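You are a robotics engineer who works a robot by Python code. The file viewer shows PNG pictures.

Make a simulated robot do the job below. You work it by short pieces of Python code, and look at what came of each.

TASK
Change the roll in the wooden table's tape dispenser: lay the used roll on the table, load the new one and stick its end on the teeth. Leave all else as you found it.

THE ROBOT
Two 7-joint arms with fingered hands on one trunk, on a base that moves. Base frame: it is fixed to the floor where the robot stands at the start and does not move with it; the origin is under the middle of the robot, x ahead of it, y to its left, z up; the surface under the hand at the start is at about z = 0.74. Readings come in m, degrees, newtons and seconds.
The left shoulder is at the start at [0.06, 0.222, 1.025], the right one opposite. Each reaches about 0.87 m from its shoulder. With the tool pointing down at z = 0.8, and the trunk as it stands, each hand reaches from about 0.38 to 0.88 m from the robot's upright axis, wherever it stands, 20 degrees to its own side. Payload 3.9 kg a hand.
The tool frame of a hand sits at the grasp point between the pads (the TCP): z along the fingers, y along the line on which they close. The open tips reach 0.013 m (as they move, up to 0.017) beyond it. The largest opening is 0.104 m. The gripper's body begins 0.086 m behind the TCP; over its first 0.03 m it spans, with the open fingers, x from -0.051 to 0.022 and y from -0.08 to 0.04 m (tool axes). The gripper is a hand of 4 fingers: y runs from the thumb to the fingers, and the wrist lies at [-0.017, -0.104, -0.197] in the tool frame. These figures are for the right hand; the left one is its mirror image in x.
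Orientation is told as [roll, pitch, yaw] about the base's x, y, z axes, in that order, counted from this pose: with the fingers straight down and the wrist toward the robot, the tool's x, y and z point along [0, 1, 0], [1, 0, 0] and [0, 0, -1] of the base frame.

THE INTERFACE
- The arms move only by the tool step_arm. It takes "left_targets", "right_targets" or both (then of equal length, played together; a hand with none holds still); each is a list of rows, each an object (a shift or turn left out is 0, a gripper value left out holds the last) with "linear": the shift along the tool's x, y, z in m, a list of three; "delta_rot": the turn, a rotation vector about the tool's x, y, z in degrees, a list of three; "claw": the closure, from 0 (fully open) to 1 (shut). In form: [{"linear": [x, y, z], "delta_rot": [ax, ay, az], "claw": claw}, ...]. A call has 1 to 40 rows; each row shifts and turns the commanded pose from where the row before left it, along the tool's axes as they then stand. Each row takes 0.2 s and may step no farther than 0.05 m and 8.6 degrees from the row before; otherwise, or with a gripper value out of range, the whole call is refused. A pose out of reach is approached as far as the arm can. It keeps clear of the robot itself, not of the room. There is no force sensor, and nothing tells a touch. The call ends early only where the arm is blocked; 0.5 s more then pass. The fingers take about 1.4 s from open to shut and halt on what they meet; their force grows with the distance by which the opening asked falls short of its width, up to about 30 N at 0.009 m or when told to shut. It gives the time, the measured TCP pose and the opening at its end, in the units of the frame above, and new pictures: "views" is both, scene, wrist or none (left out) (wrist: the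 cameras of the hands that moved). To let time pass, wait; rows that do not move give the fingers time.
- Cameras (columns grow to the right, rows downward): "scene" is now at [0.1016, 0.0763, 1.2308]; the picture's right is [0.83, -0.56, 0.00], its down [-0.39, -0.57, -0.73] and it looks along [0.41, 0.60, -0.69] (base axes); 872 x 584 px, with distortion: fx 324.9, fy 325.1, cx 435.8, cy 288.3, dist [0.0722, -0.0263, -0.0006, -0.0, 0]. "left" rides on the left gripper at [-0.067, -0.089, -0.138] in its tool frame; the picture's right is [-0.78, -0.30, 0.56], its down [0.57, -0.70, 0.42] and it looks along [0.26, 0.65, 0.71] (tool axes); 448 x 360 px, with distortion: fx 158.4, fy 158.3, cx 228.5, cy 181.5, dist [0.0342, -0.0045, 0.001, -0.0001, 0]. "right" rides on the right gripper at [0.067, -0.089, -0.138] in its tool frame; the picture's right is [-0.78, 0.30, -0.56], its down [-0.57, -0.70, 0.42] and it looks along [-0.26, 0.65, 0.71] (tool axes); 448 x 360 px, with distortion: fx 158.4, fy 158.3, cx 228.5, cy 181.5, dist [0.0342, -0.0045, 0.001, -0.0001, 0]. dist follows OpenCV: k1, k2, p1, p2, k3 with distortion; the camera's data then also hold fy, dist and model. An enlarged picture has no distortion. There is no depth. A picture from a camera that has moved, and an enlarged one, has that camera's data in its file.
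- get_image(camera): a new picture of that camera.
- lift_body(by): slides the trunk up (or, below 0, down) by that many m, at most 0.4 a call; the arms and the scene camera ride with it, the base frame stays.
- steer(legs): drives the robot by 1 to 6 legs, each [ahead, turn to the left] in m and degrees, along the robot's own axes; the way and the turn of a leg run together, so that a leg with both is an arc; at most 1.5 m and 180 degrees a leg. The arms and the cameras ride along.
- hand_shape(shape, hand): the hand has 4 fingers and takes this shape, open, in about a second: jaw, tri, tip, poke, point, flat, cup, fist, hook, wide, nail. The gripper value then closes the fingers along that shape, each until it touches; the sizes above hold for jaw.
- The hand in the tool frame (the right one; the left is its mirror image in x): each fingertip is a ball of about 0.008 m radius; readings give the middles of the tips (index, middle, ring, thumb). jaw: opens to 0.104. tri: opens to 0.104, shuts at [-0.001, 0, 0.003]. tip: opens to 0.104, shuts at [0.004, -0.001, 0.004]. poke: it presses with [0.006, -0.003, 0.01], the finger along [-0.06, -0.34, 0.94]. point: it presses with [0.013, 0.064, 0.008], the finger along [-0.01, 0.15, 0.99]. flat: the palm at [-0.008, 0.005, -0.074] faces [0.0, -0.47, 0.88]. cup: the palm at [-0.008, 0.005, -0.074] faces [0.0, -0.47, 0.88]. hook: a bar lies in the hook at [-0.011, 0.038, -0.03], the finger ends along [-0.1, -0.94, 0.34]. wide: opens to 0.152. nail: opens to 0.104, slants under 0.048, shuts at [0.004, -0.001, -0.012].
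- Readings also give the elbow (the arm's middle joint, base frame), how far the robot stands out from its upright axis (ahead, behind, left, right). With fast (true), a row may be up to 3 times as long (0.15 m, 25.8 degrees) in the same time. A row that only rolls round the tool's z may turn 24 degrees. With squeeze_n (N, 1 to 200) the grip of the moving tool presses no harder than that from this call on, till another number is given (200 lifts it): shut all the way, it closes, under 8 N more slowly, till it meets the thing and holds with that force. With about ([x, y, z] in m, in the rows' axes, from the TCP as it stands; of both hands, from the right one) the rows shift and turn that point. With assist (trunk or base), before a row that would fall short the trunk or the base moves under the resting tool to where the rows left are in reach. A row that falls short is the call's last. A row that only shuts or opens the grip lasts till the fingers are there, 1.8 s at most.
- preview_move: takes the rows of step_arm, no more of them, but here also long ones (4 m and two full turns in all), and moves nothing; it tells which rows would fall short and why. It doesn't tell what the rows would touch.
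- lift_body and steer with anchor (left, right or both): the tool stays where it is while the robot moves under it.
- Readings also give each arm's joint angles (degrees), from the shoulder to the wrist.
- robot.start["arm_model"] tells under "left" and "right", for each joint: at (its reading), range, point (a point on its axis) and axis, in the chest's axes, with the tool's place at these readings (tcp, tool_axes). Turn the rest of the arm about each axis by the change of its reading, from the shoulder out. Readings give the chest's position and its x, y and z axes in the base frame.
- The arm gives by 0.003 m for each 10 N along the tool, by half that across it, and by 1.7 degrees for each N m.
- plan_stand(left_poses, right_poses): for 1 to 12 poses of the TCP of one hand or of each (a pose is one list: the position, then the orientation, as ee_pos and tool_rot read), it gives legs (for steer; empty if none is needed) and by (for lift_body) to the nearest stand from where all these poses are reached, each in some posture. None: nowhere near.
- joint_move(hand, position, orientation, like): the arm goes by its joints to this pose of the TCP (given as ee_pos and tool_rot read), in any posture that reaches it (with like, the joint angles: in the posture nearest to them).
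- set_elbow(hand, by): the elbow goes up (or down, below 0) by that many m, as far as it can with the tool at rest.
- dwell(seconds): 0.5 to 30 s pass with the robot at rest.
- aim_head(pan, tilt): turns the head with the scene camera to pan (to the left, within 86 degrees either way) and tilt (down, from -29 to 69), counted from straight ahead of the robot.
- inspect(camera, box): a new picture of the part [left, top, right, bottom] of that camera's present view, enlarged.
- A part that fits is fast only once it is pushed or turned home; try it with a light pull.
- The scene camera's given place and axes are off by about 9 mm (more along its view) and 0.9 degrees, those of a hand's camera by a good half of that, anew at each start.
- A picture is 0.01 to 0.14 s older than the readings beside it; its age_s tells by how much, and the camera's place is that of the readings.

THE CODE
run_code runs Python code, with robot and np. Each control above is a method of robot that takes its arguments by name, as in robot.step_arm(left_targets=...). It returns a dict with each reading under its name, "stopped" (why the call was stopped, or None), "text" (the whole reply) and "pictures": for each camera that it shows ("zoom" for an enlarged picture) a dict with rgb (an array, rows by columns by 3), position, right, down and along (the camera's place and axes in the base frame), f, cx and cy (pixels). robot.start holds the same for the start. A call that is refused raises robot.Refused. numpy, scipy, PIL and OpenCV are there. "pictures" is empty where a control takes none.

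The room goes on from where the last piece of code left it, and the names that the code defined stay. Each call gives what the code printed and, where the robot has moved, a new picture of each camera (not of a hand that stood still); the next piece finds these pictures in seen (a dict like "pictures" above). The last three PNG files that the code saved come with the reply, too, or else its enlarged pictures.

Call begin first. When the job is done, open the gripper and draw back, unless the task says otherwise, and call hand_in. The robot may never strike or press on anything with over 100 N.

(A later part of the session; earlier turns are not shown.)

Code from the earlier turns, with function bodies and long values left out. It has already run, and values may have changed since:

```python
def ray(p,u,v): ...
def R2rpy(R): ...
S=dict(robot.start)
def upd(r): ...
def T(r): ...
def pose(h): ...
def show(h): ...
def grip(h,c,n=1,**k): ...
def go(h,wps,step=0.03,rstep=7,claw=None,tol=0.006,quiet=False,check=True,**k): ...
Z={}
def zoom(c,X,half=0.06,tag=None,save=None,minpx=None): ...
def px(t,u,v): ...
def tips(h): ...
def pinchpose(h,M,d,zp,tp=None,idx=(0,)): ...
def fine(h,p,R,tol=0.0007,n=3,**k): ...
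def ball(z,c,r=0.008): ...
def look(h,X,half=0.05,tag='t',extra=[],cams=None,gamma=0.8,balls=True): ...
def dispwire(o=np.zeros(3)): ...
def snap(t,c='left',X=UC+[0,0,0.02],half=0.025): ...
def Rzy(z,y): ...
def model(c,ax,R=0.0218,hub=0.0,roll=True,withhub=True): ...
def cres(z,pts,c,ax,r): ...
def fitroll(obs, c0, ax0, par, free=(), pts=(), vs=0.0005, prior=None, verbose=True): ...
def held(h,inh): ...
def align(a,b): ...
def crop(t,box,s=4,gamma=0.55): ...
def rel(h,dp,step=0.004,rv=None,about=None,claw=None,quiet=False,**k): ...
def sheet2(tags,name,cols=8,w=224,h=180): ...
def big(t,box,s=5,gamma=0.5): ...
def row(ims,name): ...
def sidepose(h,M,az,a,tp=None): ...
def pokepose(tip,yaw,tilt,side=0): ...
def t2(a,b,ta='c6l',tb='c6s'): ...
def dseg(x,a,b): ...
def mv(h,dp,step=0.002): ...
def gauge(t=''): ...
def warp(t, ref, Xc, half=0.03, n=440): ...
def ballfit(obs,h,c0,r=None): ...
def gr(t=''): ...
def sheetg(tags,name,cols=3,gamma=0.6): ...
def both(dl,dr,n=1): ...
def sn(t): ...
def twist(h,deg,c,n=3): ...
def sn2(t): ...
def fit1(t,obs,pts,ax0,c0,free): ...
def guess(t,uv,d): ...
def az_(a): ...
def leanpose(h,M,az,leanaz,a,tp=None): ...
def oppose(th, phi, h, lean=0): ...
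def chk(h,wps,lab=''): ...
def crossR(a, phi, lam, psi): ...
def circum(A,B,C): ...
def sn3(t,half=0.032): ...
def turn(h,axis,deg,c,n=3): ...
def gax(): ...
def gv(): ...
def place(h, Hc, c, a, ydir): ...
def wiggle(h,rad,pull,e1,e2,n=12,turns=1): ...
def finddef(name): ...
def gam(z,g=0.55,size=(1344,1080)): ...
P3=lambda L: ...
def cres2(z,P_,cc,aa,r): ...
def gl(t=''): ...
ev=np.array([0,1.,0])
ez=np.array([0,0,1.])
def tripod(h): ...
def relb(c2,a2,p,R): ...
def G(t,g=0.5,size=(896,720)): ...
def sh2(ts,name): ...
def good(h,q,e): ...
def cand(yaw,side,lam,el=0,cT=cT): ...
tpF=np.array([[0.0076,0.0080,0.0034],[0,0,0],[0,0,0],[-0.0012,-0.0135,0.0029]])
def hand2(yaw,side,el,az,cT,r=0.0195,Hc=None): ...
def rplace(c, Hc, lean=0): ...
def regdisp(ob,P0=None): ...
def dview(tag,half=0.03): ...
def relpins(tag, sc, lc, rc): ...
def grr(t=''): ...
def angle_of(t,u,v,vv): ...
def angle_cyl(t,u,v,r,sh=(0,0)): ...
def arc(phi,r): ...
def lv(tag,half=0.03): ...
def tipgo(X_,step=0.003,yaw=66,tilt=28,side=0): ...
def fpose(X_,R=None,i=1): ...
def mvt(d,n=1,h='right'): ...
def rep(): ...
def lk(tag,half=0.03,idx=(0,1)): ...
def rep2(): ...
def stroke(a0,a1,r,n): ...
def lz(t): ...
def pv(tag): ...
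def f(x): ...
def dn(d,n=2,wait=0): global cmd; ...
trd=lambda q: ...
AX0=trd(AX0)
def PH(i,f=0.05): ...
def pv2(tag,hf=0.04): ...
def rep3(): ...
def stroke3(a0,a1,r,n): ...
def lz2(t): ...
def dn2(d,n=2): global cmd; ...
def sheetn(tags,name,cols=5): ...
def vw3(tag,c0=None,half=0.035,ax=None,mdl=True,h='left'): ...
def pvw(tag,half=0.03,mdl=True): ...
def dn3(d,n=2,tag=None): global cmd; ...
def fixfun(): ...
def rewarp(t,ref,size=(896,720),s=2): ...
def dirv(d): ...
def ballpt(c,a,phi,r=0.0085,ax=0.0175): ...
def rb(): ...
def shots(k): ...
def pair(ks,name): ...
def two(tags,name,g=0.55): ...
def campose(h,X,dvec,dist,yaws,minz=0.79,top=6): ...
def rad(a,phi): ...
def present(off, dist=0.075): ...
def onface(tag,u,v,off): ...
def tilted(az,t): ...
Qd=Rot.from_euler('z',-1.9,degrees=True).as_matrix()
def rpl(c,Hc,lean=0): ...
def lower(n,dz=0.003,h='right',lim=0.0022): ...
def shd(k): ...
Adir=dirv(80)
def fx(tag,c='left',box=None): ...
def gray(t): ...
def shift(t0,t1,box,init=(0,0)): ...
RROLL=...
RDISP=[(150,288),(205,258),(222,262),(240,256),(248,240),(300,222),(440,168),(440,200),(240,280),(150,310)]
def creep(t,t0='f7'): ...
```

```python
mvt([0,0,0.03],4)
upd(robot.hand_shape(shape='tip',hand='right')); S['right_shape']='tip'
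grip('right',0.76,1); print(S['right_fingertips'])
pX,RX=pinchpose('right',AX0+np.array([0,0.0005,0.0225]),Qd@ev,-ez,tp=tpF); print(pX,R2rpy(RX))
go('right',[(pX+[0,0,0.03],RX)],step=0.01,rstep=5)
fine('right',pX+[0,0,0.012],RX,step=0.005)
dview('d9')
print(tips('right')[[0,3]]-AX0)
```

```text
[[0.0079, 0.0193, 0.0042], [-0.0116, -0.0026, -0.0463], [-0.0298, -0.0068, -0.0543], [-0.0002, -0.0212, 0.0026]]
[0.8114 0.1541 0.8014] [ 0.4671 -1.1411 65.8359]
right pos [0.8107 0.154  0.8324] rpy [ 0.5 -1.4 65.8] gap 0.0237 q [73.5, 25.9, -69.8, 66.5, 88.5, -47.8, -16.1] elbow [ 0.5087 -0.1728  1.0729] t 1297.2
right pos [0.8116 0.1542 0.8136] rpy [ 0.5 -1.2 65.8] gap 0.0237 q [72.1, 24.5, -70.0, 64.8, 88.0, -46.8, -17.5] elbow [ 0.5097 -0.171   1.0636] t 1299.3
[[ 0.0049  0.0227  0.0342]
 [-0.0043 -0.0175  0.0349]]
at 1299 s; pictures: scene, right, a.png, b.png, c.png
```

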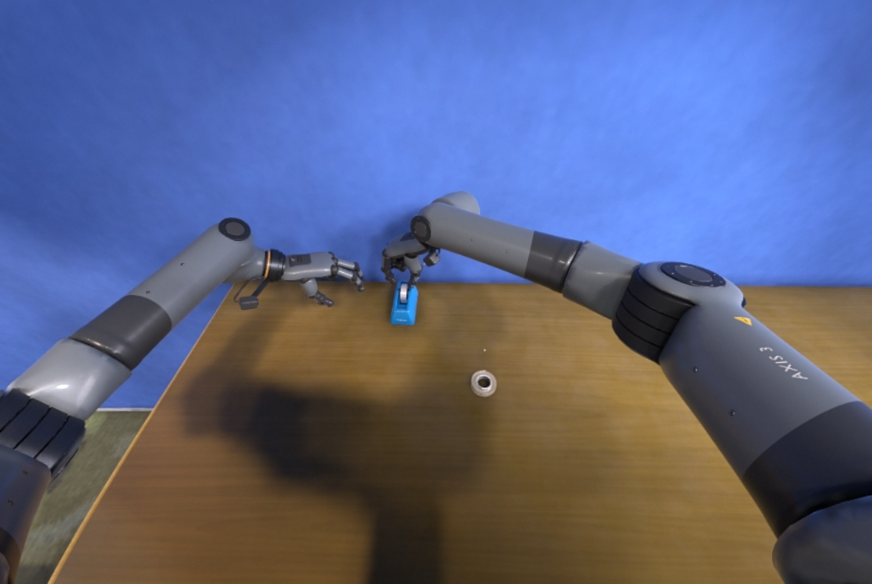

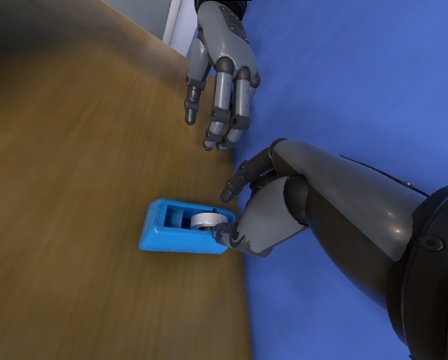

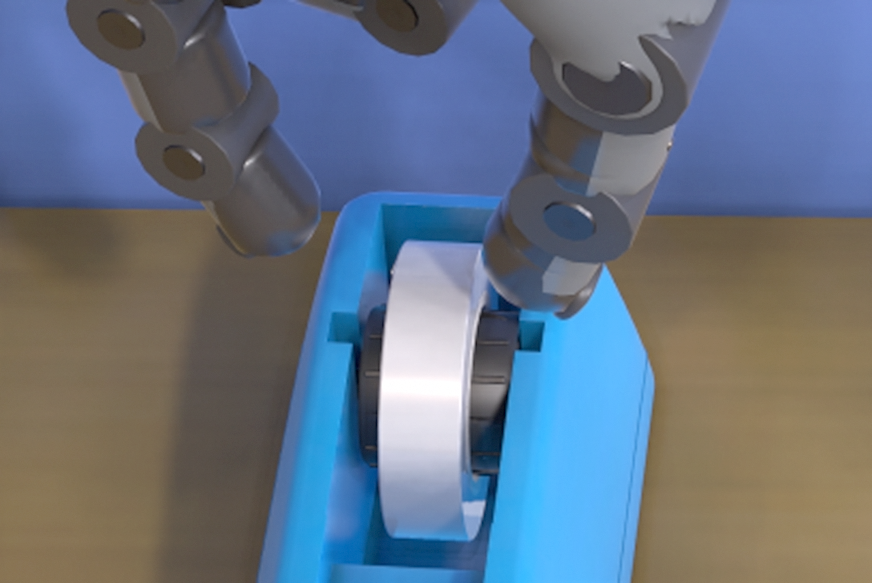

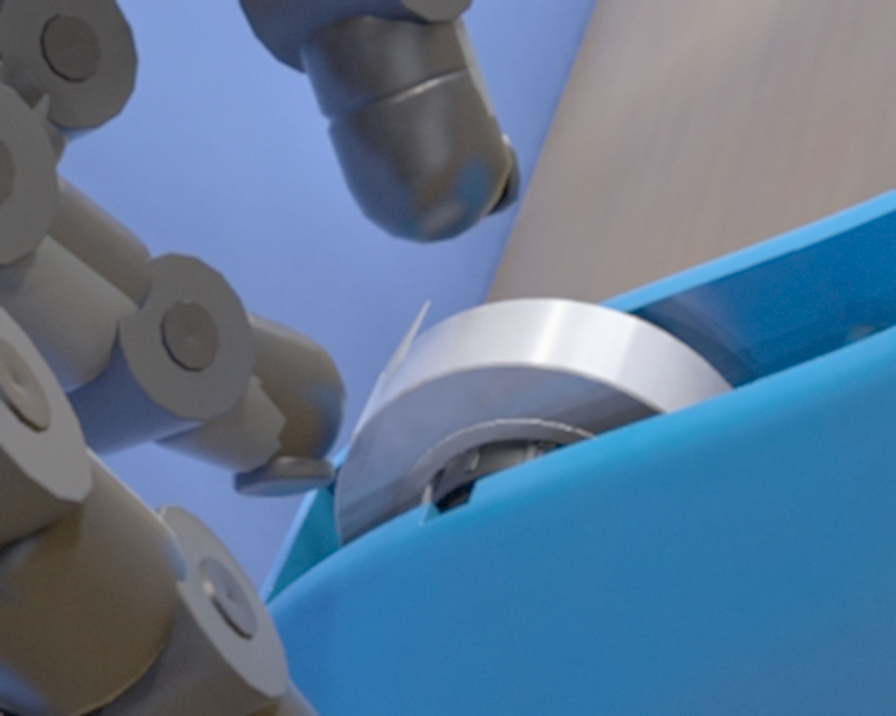

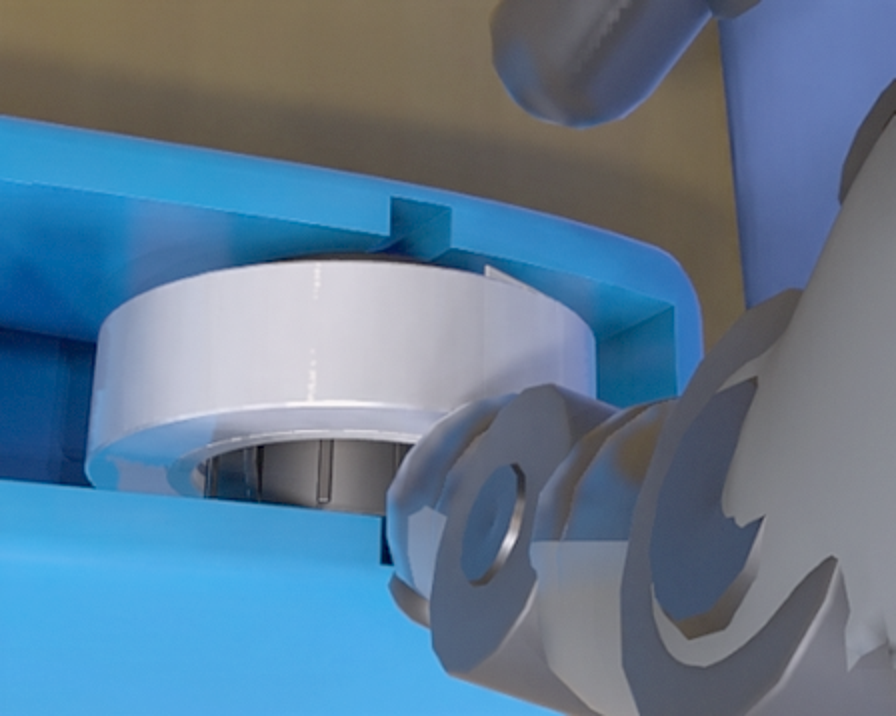

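```python
for t in ['t_r','g0_r','x0_r','x1_r','x2_r','hv0r']:
    z=Z[t]; print(t,np.round(z['R'][0],4),np.round(R2rpy(z['R'][1]),1),z['tipsR'][0],z['tipsR'][3])
two(['x1_r','x1_l','x2_r','x2_l'],'a.png',g=0.6)
```

```text
t_r [0.8094 0.1544 0.8071] [ 0.9 -2.  74.4] [0.0072, 0.0048, 0.0028] [-0.0001, -0.0108, 0.0021]
g0_r [0.8098 0.1549 0.7992] [ 0.8 -2.1 74.3] [0.0081, 0.0135, 0.0044] [-0.0003, -0.0168, 0.0038]
x0_r [0.8114 0.1533 0.8118] [ 1.2 -2.6 69.4] [0.0082, 0.0167, 0.004] [0.0003, -0.0192, 0.0028]
x1_r [0.8113 0.1526 0.8025] [ 1.1 -2.4 69.3] [0.0088, 0.0089, 0.0032] [-0.0011, -0.0124, 0.0028]
x2_r [0.8113 0.1523 0.8101] [ 1.3 -2.5 69.4] [0.0088, 0.0089, 0.0032] [-0.0001, -0.0118, 0.0028]
hv0r [0.6625 0.0457 0.87  ] [ 12.9 -31.3  65.5] [0.0088, 0.0089, 0.0032] [-0.0003, -0.013, 0.003]
at 1299 s; pictures: a.png
```

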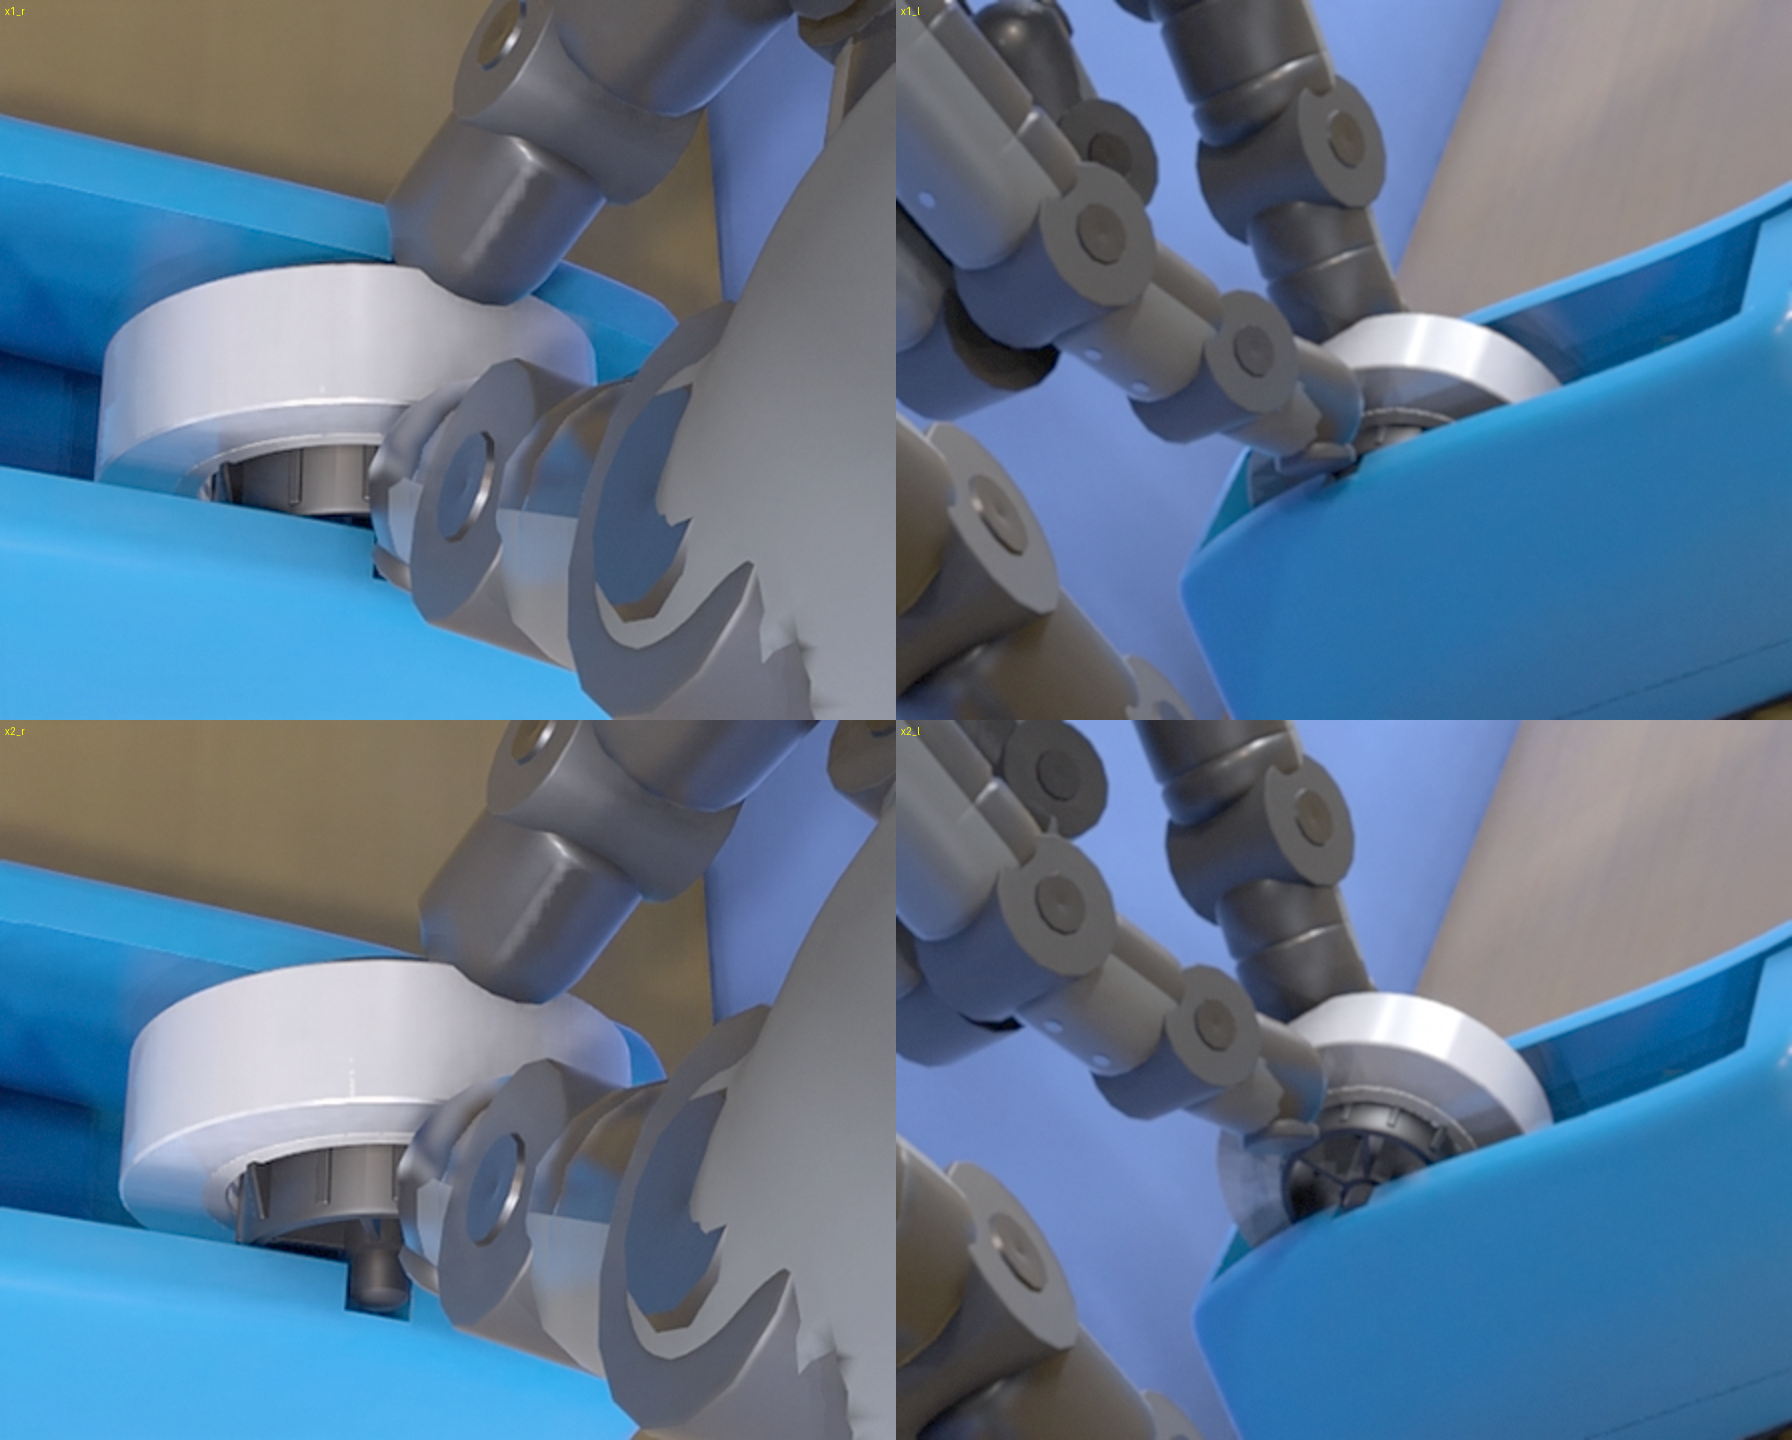

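```python
RX=T([0.8,-1.8,68.5]); pX=np.array([0.8115,0.1538,0.8013])
fine('right',pX+[0,0,0.006],RX,step=0.004)
grip('right',0.79,1)
fine('right',pX,RX,step=0.003,n=2)
zoom('left',AX0+[0,0,0.018],0.03,'y0l',minpx=20)
grip('right',1.0,1,squeeze_n=11); upd(robot.dwell(seconds=0.6)); print(S['right_fingertips'])
zoom('left',AX0+[0,0,0.018],0.03,'y1l',minpx=20)
mvt([0,0,0.008],4); show('right'); print(S['right_fingertips'])
zoom('left',AX0+[0,0,0.018],0.03,'y2l',minpx=20); zoom('right',AX0+[0,0,0.018],0.03,'y2r',minpx=20)
two(['y0l','y1l','y2l','y2r'],'a.png',g=0.6)
```

```text
right pos [0.8113 0.1557 0.8086] rpy [ 0.8 -1.8 68.5] gap 0.0237 q [71.5, 23.2, -68.4, 61.9, 90.7, -47.9, -23.7] elbow [ 0.508  -0.1654  1.0596] t 1301.1
right pos [0.813  0.153  0.8017] rpy [ 0.8 -1.8 68.4] gap 0.0219 q [71.0, 22.6, -68.4, 60.9, 90.6, -47.6, -24.5] elbow [ 0.5121 -0.1597  1.0571] t 1303.1
[[0.0071, 0.0068, 0.0037], [-0.0108, -0.0027, -0.0537], [-0.0302, -0.0068, -0.0613], [-0.0018, -0.0164, 0.0027]]
right pos [0.8119 0.153  0.8101] rpy [ 0.8 -1.8 68.4] gap 0.0059 q [71.5, 23.3, -68.0, 62.0, 90.5, -48.2, -23.7] elbow [ 0.5113 -0.1632  1.0592] t 1306.2
[[0.0071, 0.0068, 0.0037], [-0.0107, -0.0031, -0.0558], [-0.0301, -0.0061, -0.0618], [-0.0014, -0.0153, 0.0032]]
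at 1306 s; pictures: scene, right, a.png
```

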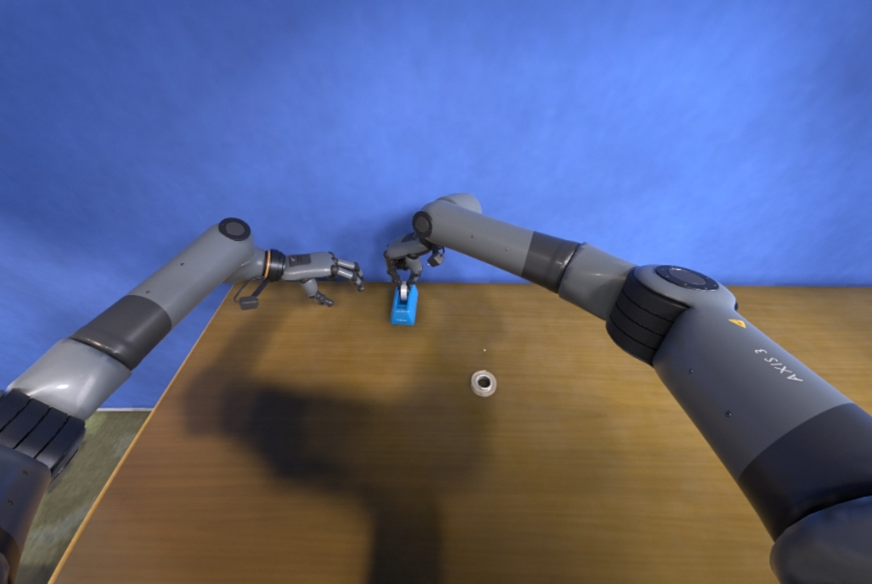

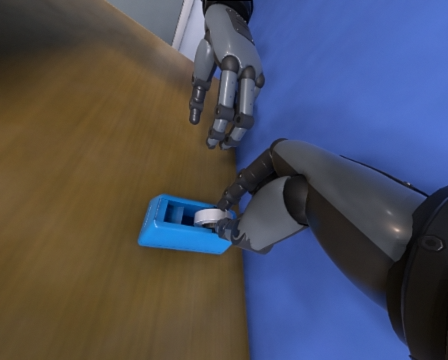

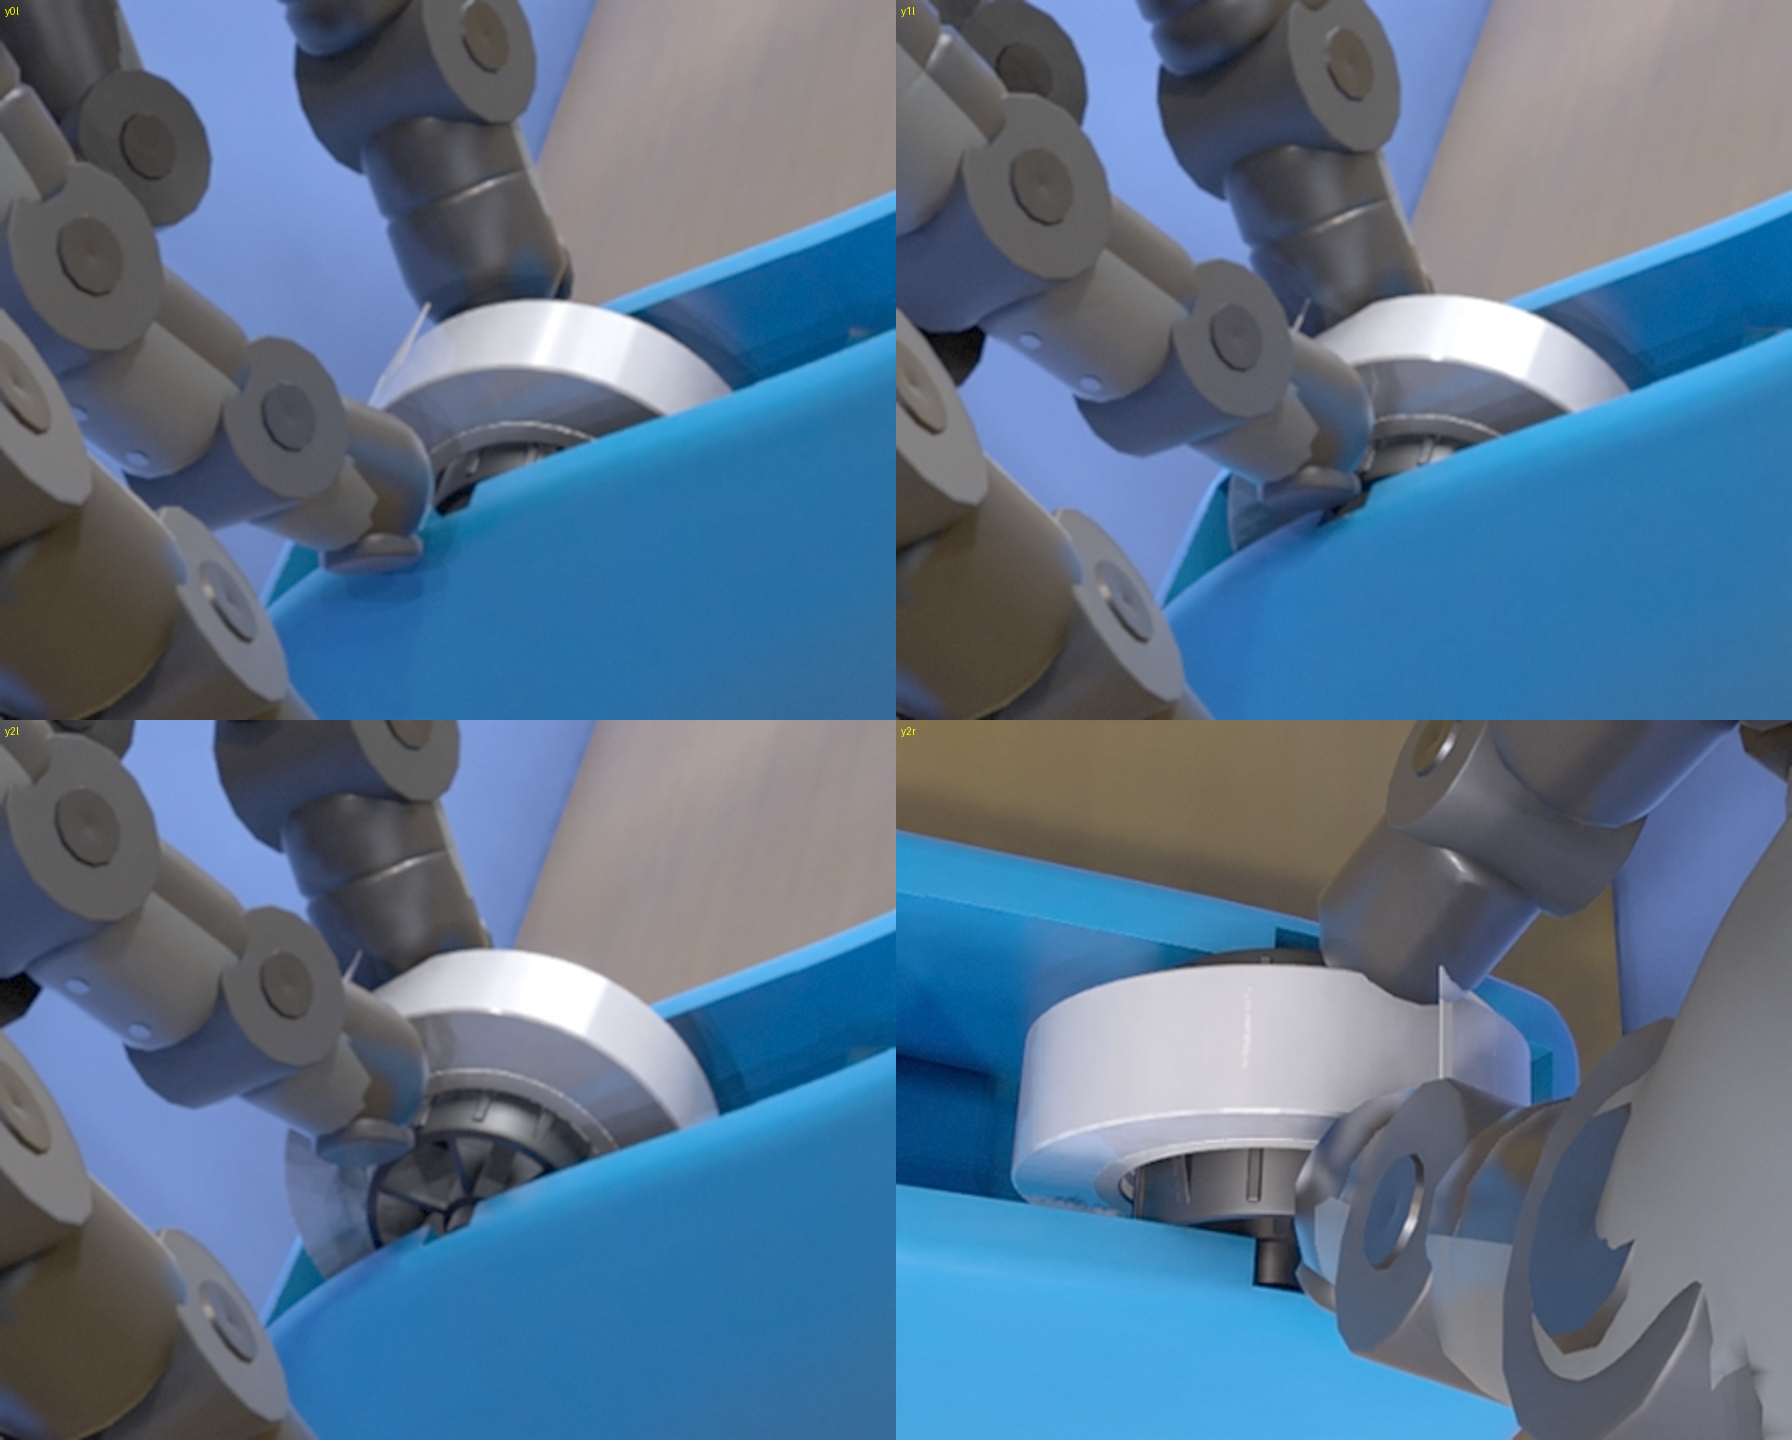

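```python
mvt([0,0,0.012],5); mvt([0,0,0.03],5); show('right')
HRt=(np.array([0.0045,-0.0042,0.0255]),pose('right')[1].T@(Qd@ev))
c0,a0=held('right',HRt)
zoom('left',c0+a0*0.006,0.026,'y3l',minpx=12); zoom('right',c0,0.028,'y3r',minpx=12); zoom('scene',c0,0.026,'y3s',minpx=12)
two(['y3l','y3r','y3s'],'a.png',g=0.55)
```

```text
right pos [0.8112 0.153  0.8516] rpy [ 0.7 -1.8 68.5] gap 0.0045 q [73.8, 26.0, -66.3, 66.0, 90.4, -51.4, -20.5] elbow [ 0.5122 -0.1736  1.0757] t 1308.8
at 1309 s; pictures: scene, right, a.png
```

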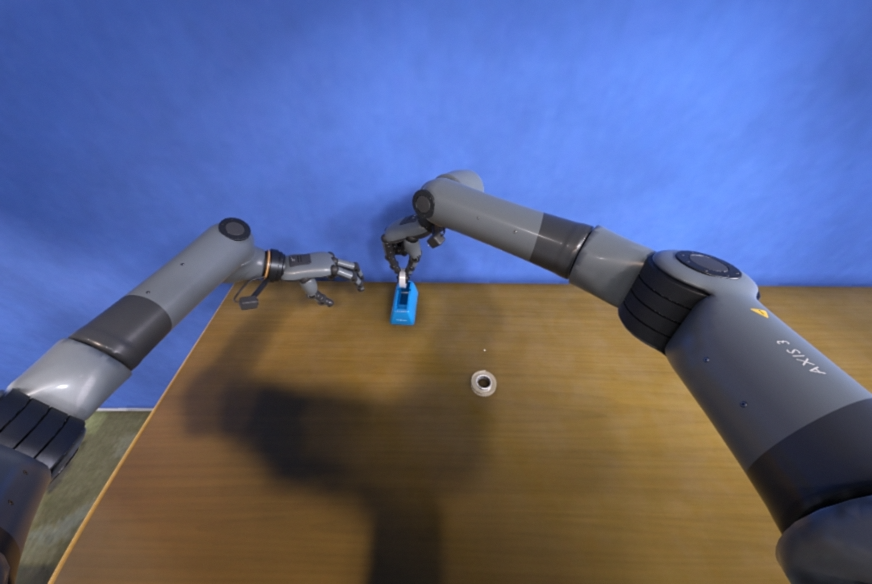

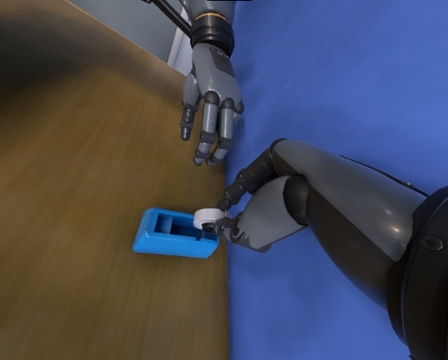

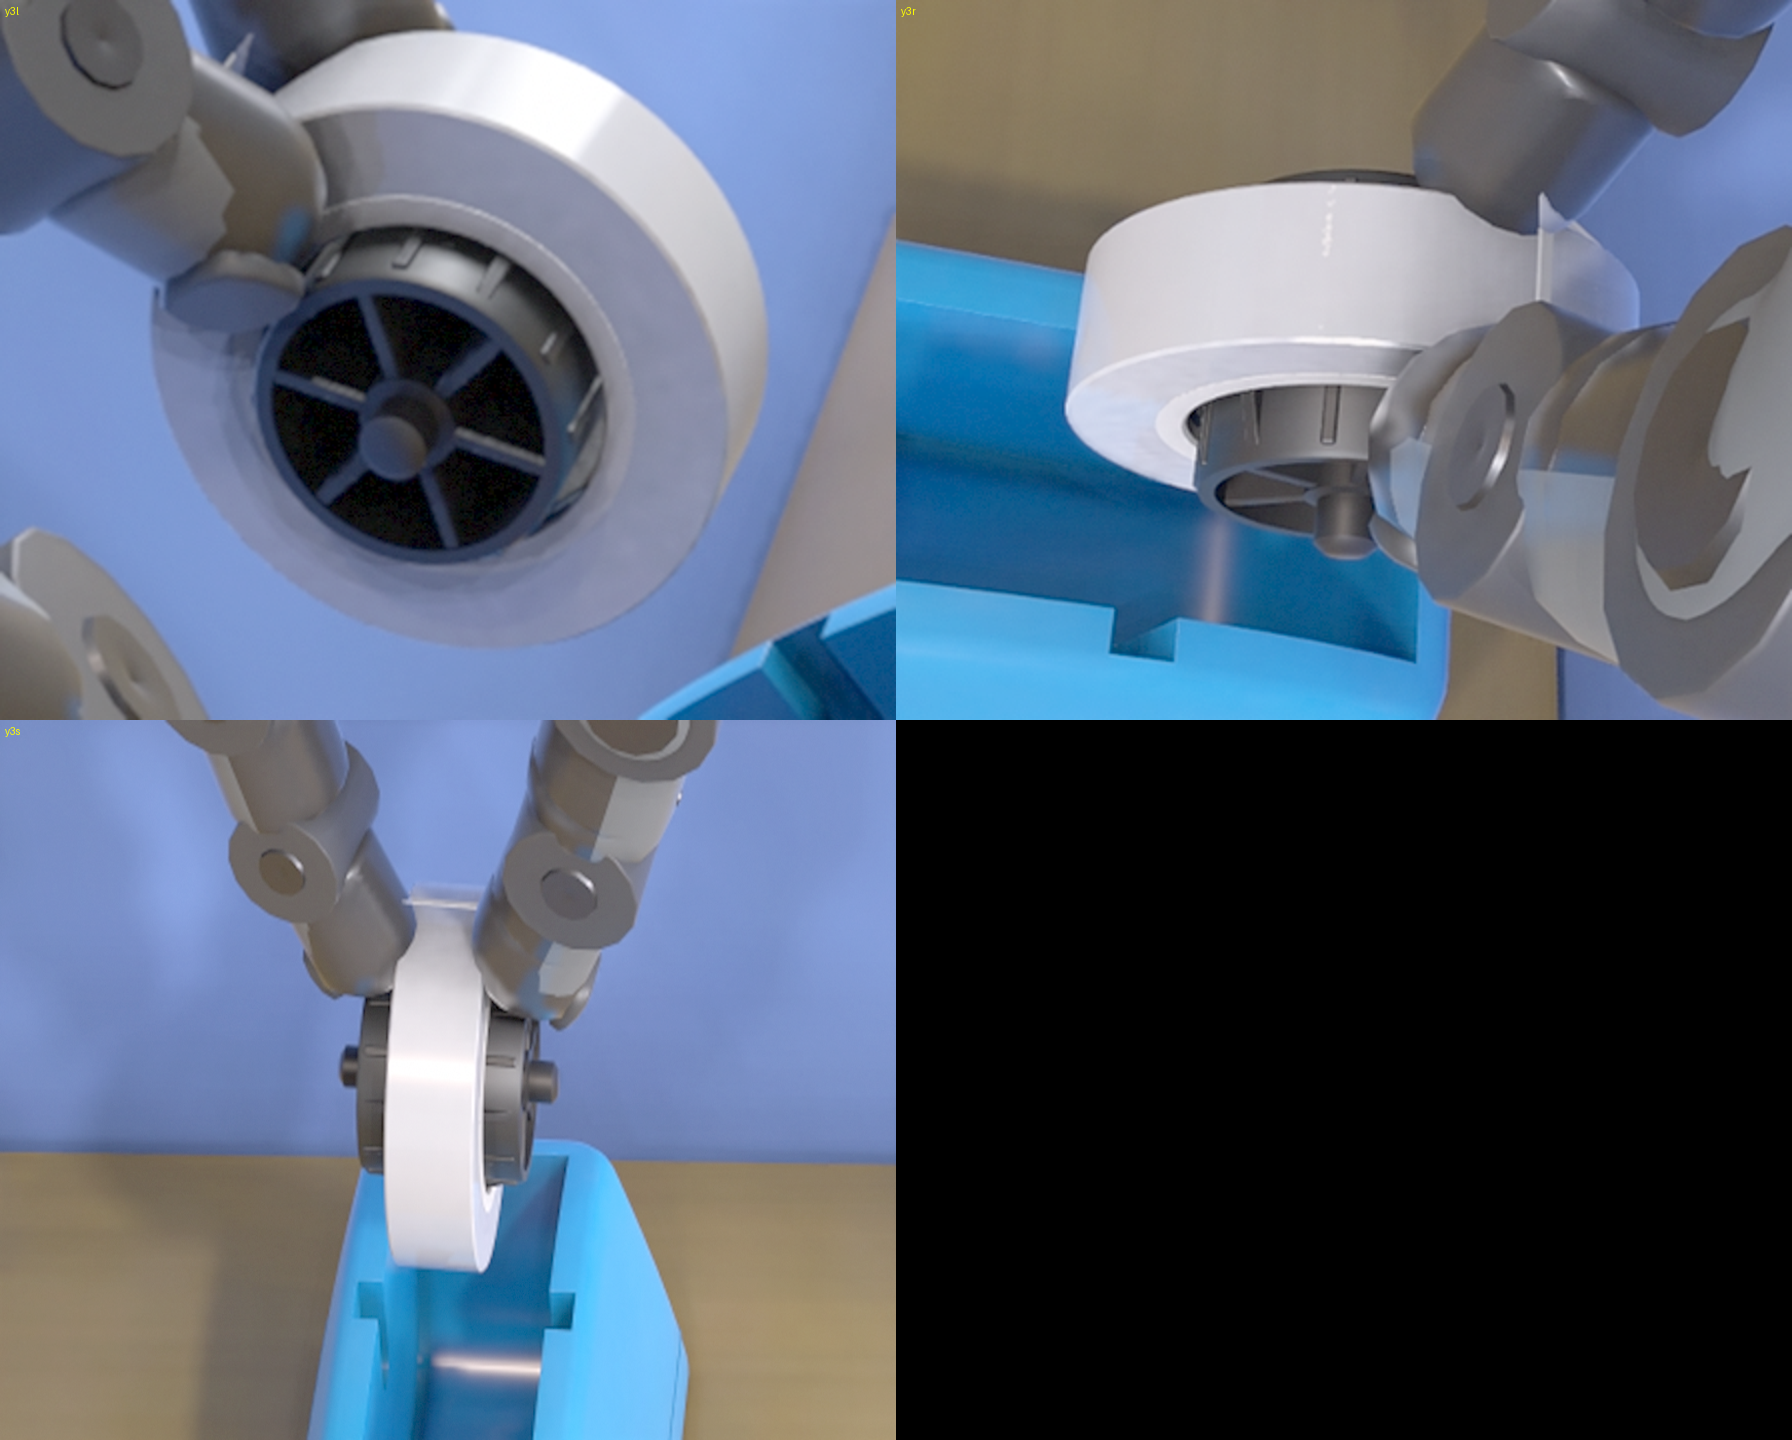

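```python
for t in ['c0r','c1r','c4r','c5r','d0r','s4r','u2r','u5r']:
    z=Z[t]; print(t,'L',np.round(z['L'][0],4),np.round(R2rpy(z['L'][1]),0),'R',np.round(z['R'][0],4),np.round(R2rpy(z['R'][1]),0),z['tipsR'][0],z['tipsR'][3])
sheetn(['c0r','c0l','c1r','c1l','c4r','c4l','c5r','c5l','d0r','d0l','s4r','s4l'],'a.png',cols=4)
obs=[('y3l','0.006','R',[(400,106),(520,135),(630,210),(705,320),(728,430),(690,550),(600,625),(490,645),(350,615),(220,520),(160,400)]),
     ('y3l','-0.006','R',[(450,30),(560,55),(680,145),(750,260),(768,350)]),
     ('y3r','0.006','R',[(1310-896,182),(1200-896,193),(1110-896,225),(1420-896,188)]),
     ('y3r','-0.006','R',[(1068-896,410),(1100-896,455),(1170-896,485),(1120-896,372),(1220-896,345),(1320-896,338)])]
c_,a_,p_=fitroll(obs,c0,a0,{'R':0.0222,'hub':0.0},free=('hub',),vs=0.001,pts=[('y3l','hub+0.0146',(388,450)),('y3r','hub-0.0146',(1342-896,545))])
pR_,RR_=pose('right'); HRt=(RR_.T@(c_-pR_),RR_.T@a_); print(HRt)
def ang(tag,u,v,off,c,a,ref):
    o,d=ray(*px(tag,u,v)); X=o+d*((c+a*off-o)@a)/(d@a); q=X-c-a*off
    e1=ref-a*(ref@a); e1/=np.linalg.norm(e1); return np.degrees(np.arctan2(q@np.cross(a,e1),q@e1)).round(),(np.linalg.norm(q)*1e3).round(1)
for uv in [(325,275),(400,265),(487,293),(545,352),(572,430)]: print(uv,ang('y3l',*uv,0.0098+p_['hub'],c_,a_,ez))
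```

```text
c0r L [0.5103 0.012  0.777 ] [ 19.  -6. -64.] R [ 0.6369 -0.0457  0.8449] [77. 25. 18.] [0.0096, 0.0319, 0.0037] [-0.0008, -0.0347, 0.0024]
c1r L [0.5136 0.0113 0.7714] [ 19.  -6. -64.] R [ 0.6367 -0.0456  0.845 ] [77. 25. 18.] [0.0096, 0.0319, 0.0037] [-0.0008, -0.0347, 0.0024]
c4r L [0.5128 0.0103 0.7728] [ 19.  -5. -64.] R [ 0.6369 -0.0457  0.8449] [77. 25. 18.] [0.0096, 0.0319, 0.0037] [-0.0008, -0.0347, 0.0024]
c5r L [0.5168 0.0168 0.7586] [ 21.  -6. -71.] R [ 0.6362 -0.0469  0.8461] [77. 25. 18.] [0.0096, 0.0319, 0.0037] [-0.0008, -0.0347, 0.0024]
d0r L [0.5163 0.0116 0.7716] [ 14.  -5. -63.] R [ 0.6363 -0.0468  0.8462] [77. 25. 18.] [0.0096, 0.0319, 0.0037] [-0.0008, -0.0347, 0.0024]
s4r L [0.5083 0.0096 0.7939] [ 14.  -5. -63.] R [ 0.6363 -0.0468  0.8462] [77. 25. 18.] [0.0096, 0.0319, 0.0037] [-0.0008, -0.0347, 0.0024]
u2r L [0.509  0.0119 0.771 ] [ 19.  -9. -59.] R [ 0.6356 -0.0462  0.8444] [77. 25. 18.] [0.0096, 0.0319, 0.0037] [-0.0008, -0.0347, 0.0024]
u5r L [0.5102 0.0125 0.7711] [ 19.  -9. -59.] R [ 0.6349 -0.0461  0.8447] [77. 25. 18.] [0.0096, 0.0319, 0.0037] [-0.0008, -0.0347, 0.0024]
c [0.8077 0.1526 0.825 ] ax [0.0575 0.9983 0.0108] {'hub': np.float64(0.26)} rms 1.29 sd [0.77 0.77 0.87 0.21 0.21 0.14] {'y3l': array([ 0.5, -0.3,  0.7]), 'y3r': array([-0.5,  0.3, -0.8])}
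(array([ 0.0028, -0.0024,  0.0265]), array([0.3121, 0.9498, 0.0229]))
(325, 275) (np.float64(-6.0), np.float64(13.0))
(400, 265) (np.float64(-32.0), np.float64(12.6))
(487, 293) (np.float64(-63.0), np.float64(12.3))
(545, 352) (np.float64(-91.0), np.float64(11.7))
(572, 430) (np.float64(-123.0), np.float64(11.2))
at 1309 s; pictures: a.png
```

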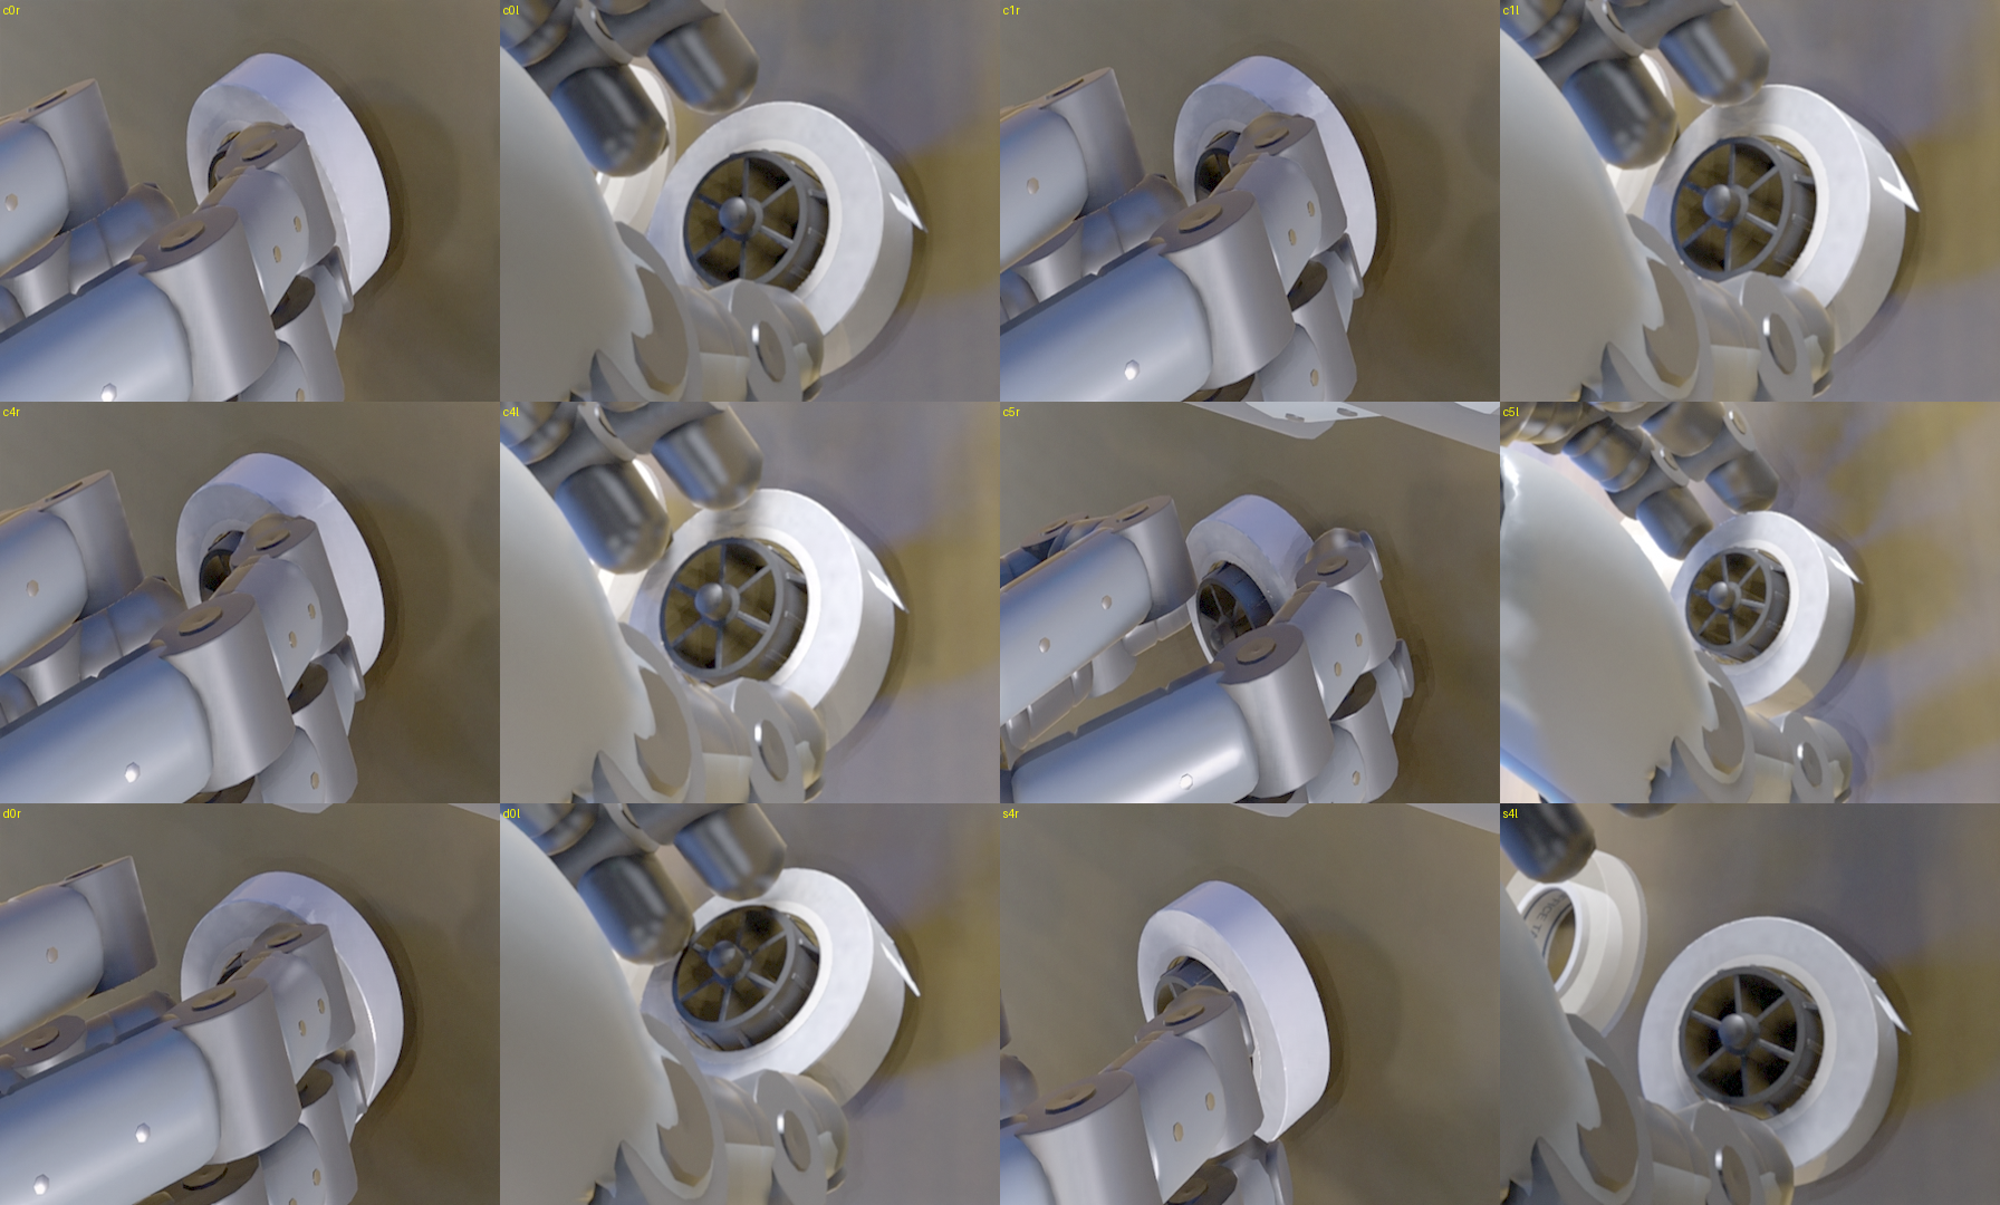

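```python
tg_=['v8_r','w8r','w91r','x1r','y5r','z1r','A0r','A2r','A3r','A5r','A6_r','A7r','A9r','B1r','p0r','t4r']
for t in tg_:
    z=Z[t]; print(t,'L',np.round(z['L'][0],4),np.round(R2rpy(z['L'][1]),0),'R',np.round(z['R'][0],4),np.round(R2rpy(z['R'][1]),0),z['tipsR'][0],z['tipsR'][3])
sheetn(tg_,'a.png',cols=4)
a,d,zp,pL,RL,pR,RR=cand(25,40,70,-15,cT=np.array([0.66,0.06,0.85])); print(a,d,zp,R2rpy(RL),R2rpy(RR))
```

```text
v8_r L [0.674  0.0263 0.8334] [ -1. -56. -79.] R [0.6786 0.0081 0.8183] [71. 26. 16.] [0.01, 0.0345, 0.0043] [0.0002, -0.0369, 0.0023]
w8r L [0.6739 0.0258 0.8335] [ -1. -56. -79.] R [0.6764 0.01   0.8194] [72. 25. 18.] [0.0096, 0.0262, 0.0028] [-0.0027, -0.0307, 0.0038]
w91r L [0.6743 0.0257 0.833 ] [ -0. -56. -80.] R [0.676  0.0092 0.8215] [72. 25. 18.] [0.0096, 0.0262, 0.0028] [-0.0011, -0.0316, 0.003]
x1r L [0.5246 0.0115 0.7718] [ -1.  -0. -57.] R [ 0.6334 -0.0447  0.8466] [77. 25. 18.] [0.0096, 0.0319, 0.0037] [-0.0008, -0.0347, 0.0024]
y5r L [0.6747 0.0267 0.833 ] [ -0. -56. -80.] R [0.6751 0.01   0.8187] [71. 27. 15.] [0.0096, 0.0262, 0.0028] [-0.0008, -0.0303, 0.0026]
z1r L [0.523  0.0109 0.7725] [ -1.   0. -57.] R [ 0.6366 -0.0457  0.8451] [77. 25. 18.] [0.0096, 0.0319, 0.0037] [-0.0008, -0.0347, 0.0024]
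A0r L [0.6747 0.0281 0.8351] [ -1. -56. -79.] R [0.6757 0.0101 0.8191] [72. 25. 18.] [0.0096, 0.0262, 0.0028] [0.0006, -0.0306, 0.0033]
A2r L [0.6735 0.0323 0.837 ] [ -1. -56. -79.] R [ 0.6809 -0.0188  0.7989] [72. 25. 18.] [0.0092, 0.0266, 0.0058] [0.0, -0.0313, 0.0032]
A3r L [0.6734 0.0323 0.8371] [ -1. -56. -79.] R [0.6069 0.0033 0.7591] [-48.  -8. 115.] [0.0086, 0.0272, 0.0039] [0.0011, -0.0308, 0.0024]
A5r L [0.6734 0.0322 0.8371] [ -1. -56. -79.] R [ 0.6978 -0.0603  0.8354] [77. 27. 18.] [0.0091, 0.0233, 0.0038] [0.0001, -0.0237, 0.0032]
A6_r L [0.6736 0.0324 0.8371] [ -1. -56. -79.] R [0.6774 0.0118 0.8224] [76. 27. 15.] [0.0087, 0.0205, 0.0037] [-0.0001, -0.0217, 0.0034]
A7r L [0.6735 0.0325 0.8374] [ -0. -56. -79.] R [0.6765 0.0139 0.8229] [77. 25. 18.] [0.0087, 0.0205, 0.0037] [-0.0001, -0.0217, 0.0034]
A9r L [0.6731 0.0323 0.8368] [ -0. -56. -80.] R [0.6753 0.0156 0.8253] [77. 25. 18.] [0.0074, 0.0172, 0.0039] [-0.0039, -0.0177, 0.002]
B1r L [0.6742 0.0307 0.8363] [ -0. -56. -80.] R [0.6766 0.0133 0.8236] [77. 26. 18.] [0.0074, 0.0172, 0.0039] [-0.0027, -0.017, 0.0017]
p0r L [0.6742 0.0307 0.8363] [ -0. -56. -80.] R [0.6766 0.0133 0.8236] [77. 26. 18.] [0.0074, 0.0172, 0.0039] [-0.0027, -0.017, 0.0017]
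t4r L [0.6449 0.083  0.7564] [  3.  -2. -40.] R [ 0.6365 -0.0152  0.8156] [77. 25. 18.] [0.0096, 0.0319, 0.0037] [-0.0008, -0.0347, 0.0024]
[-0.092   0.6664  0.7399] [ 0.8754  0.4082 -0.2588] [-0.4774  0.8142 -0.3304] [-39.8075  14.6487  25.3045] [66.5041 30.3874 14.796 ]
at 1309 s; pictures: a.png
```

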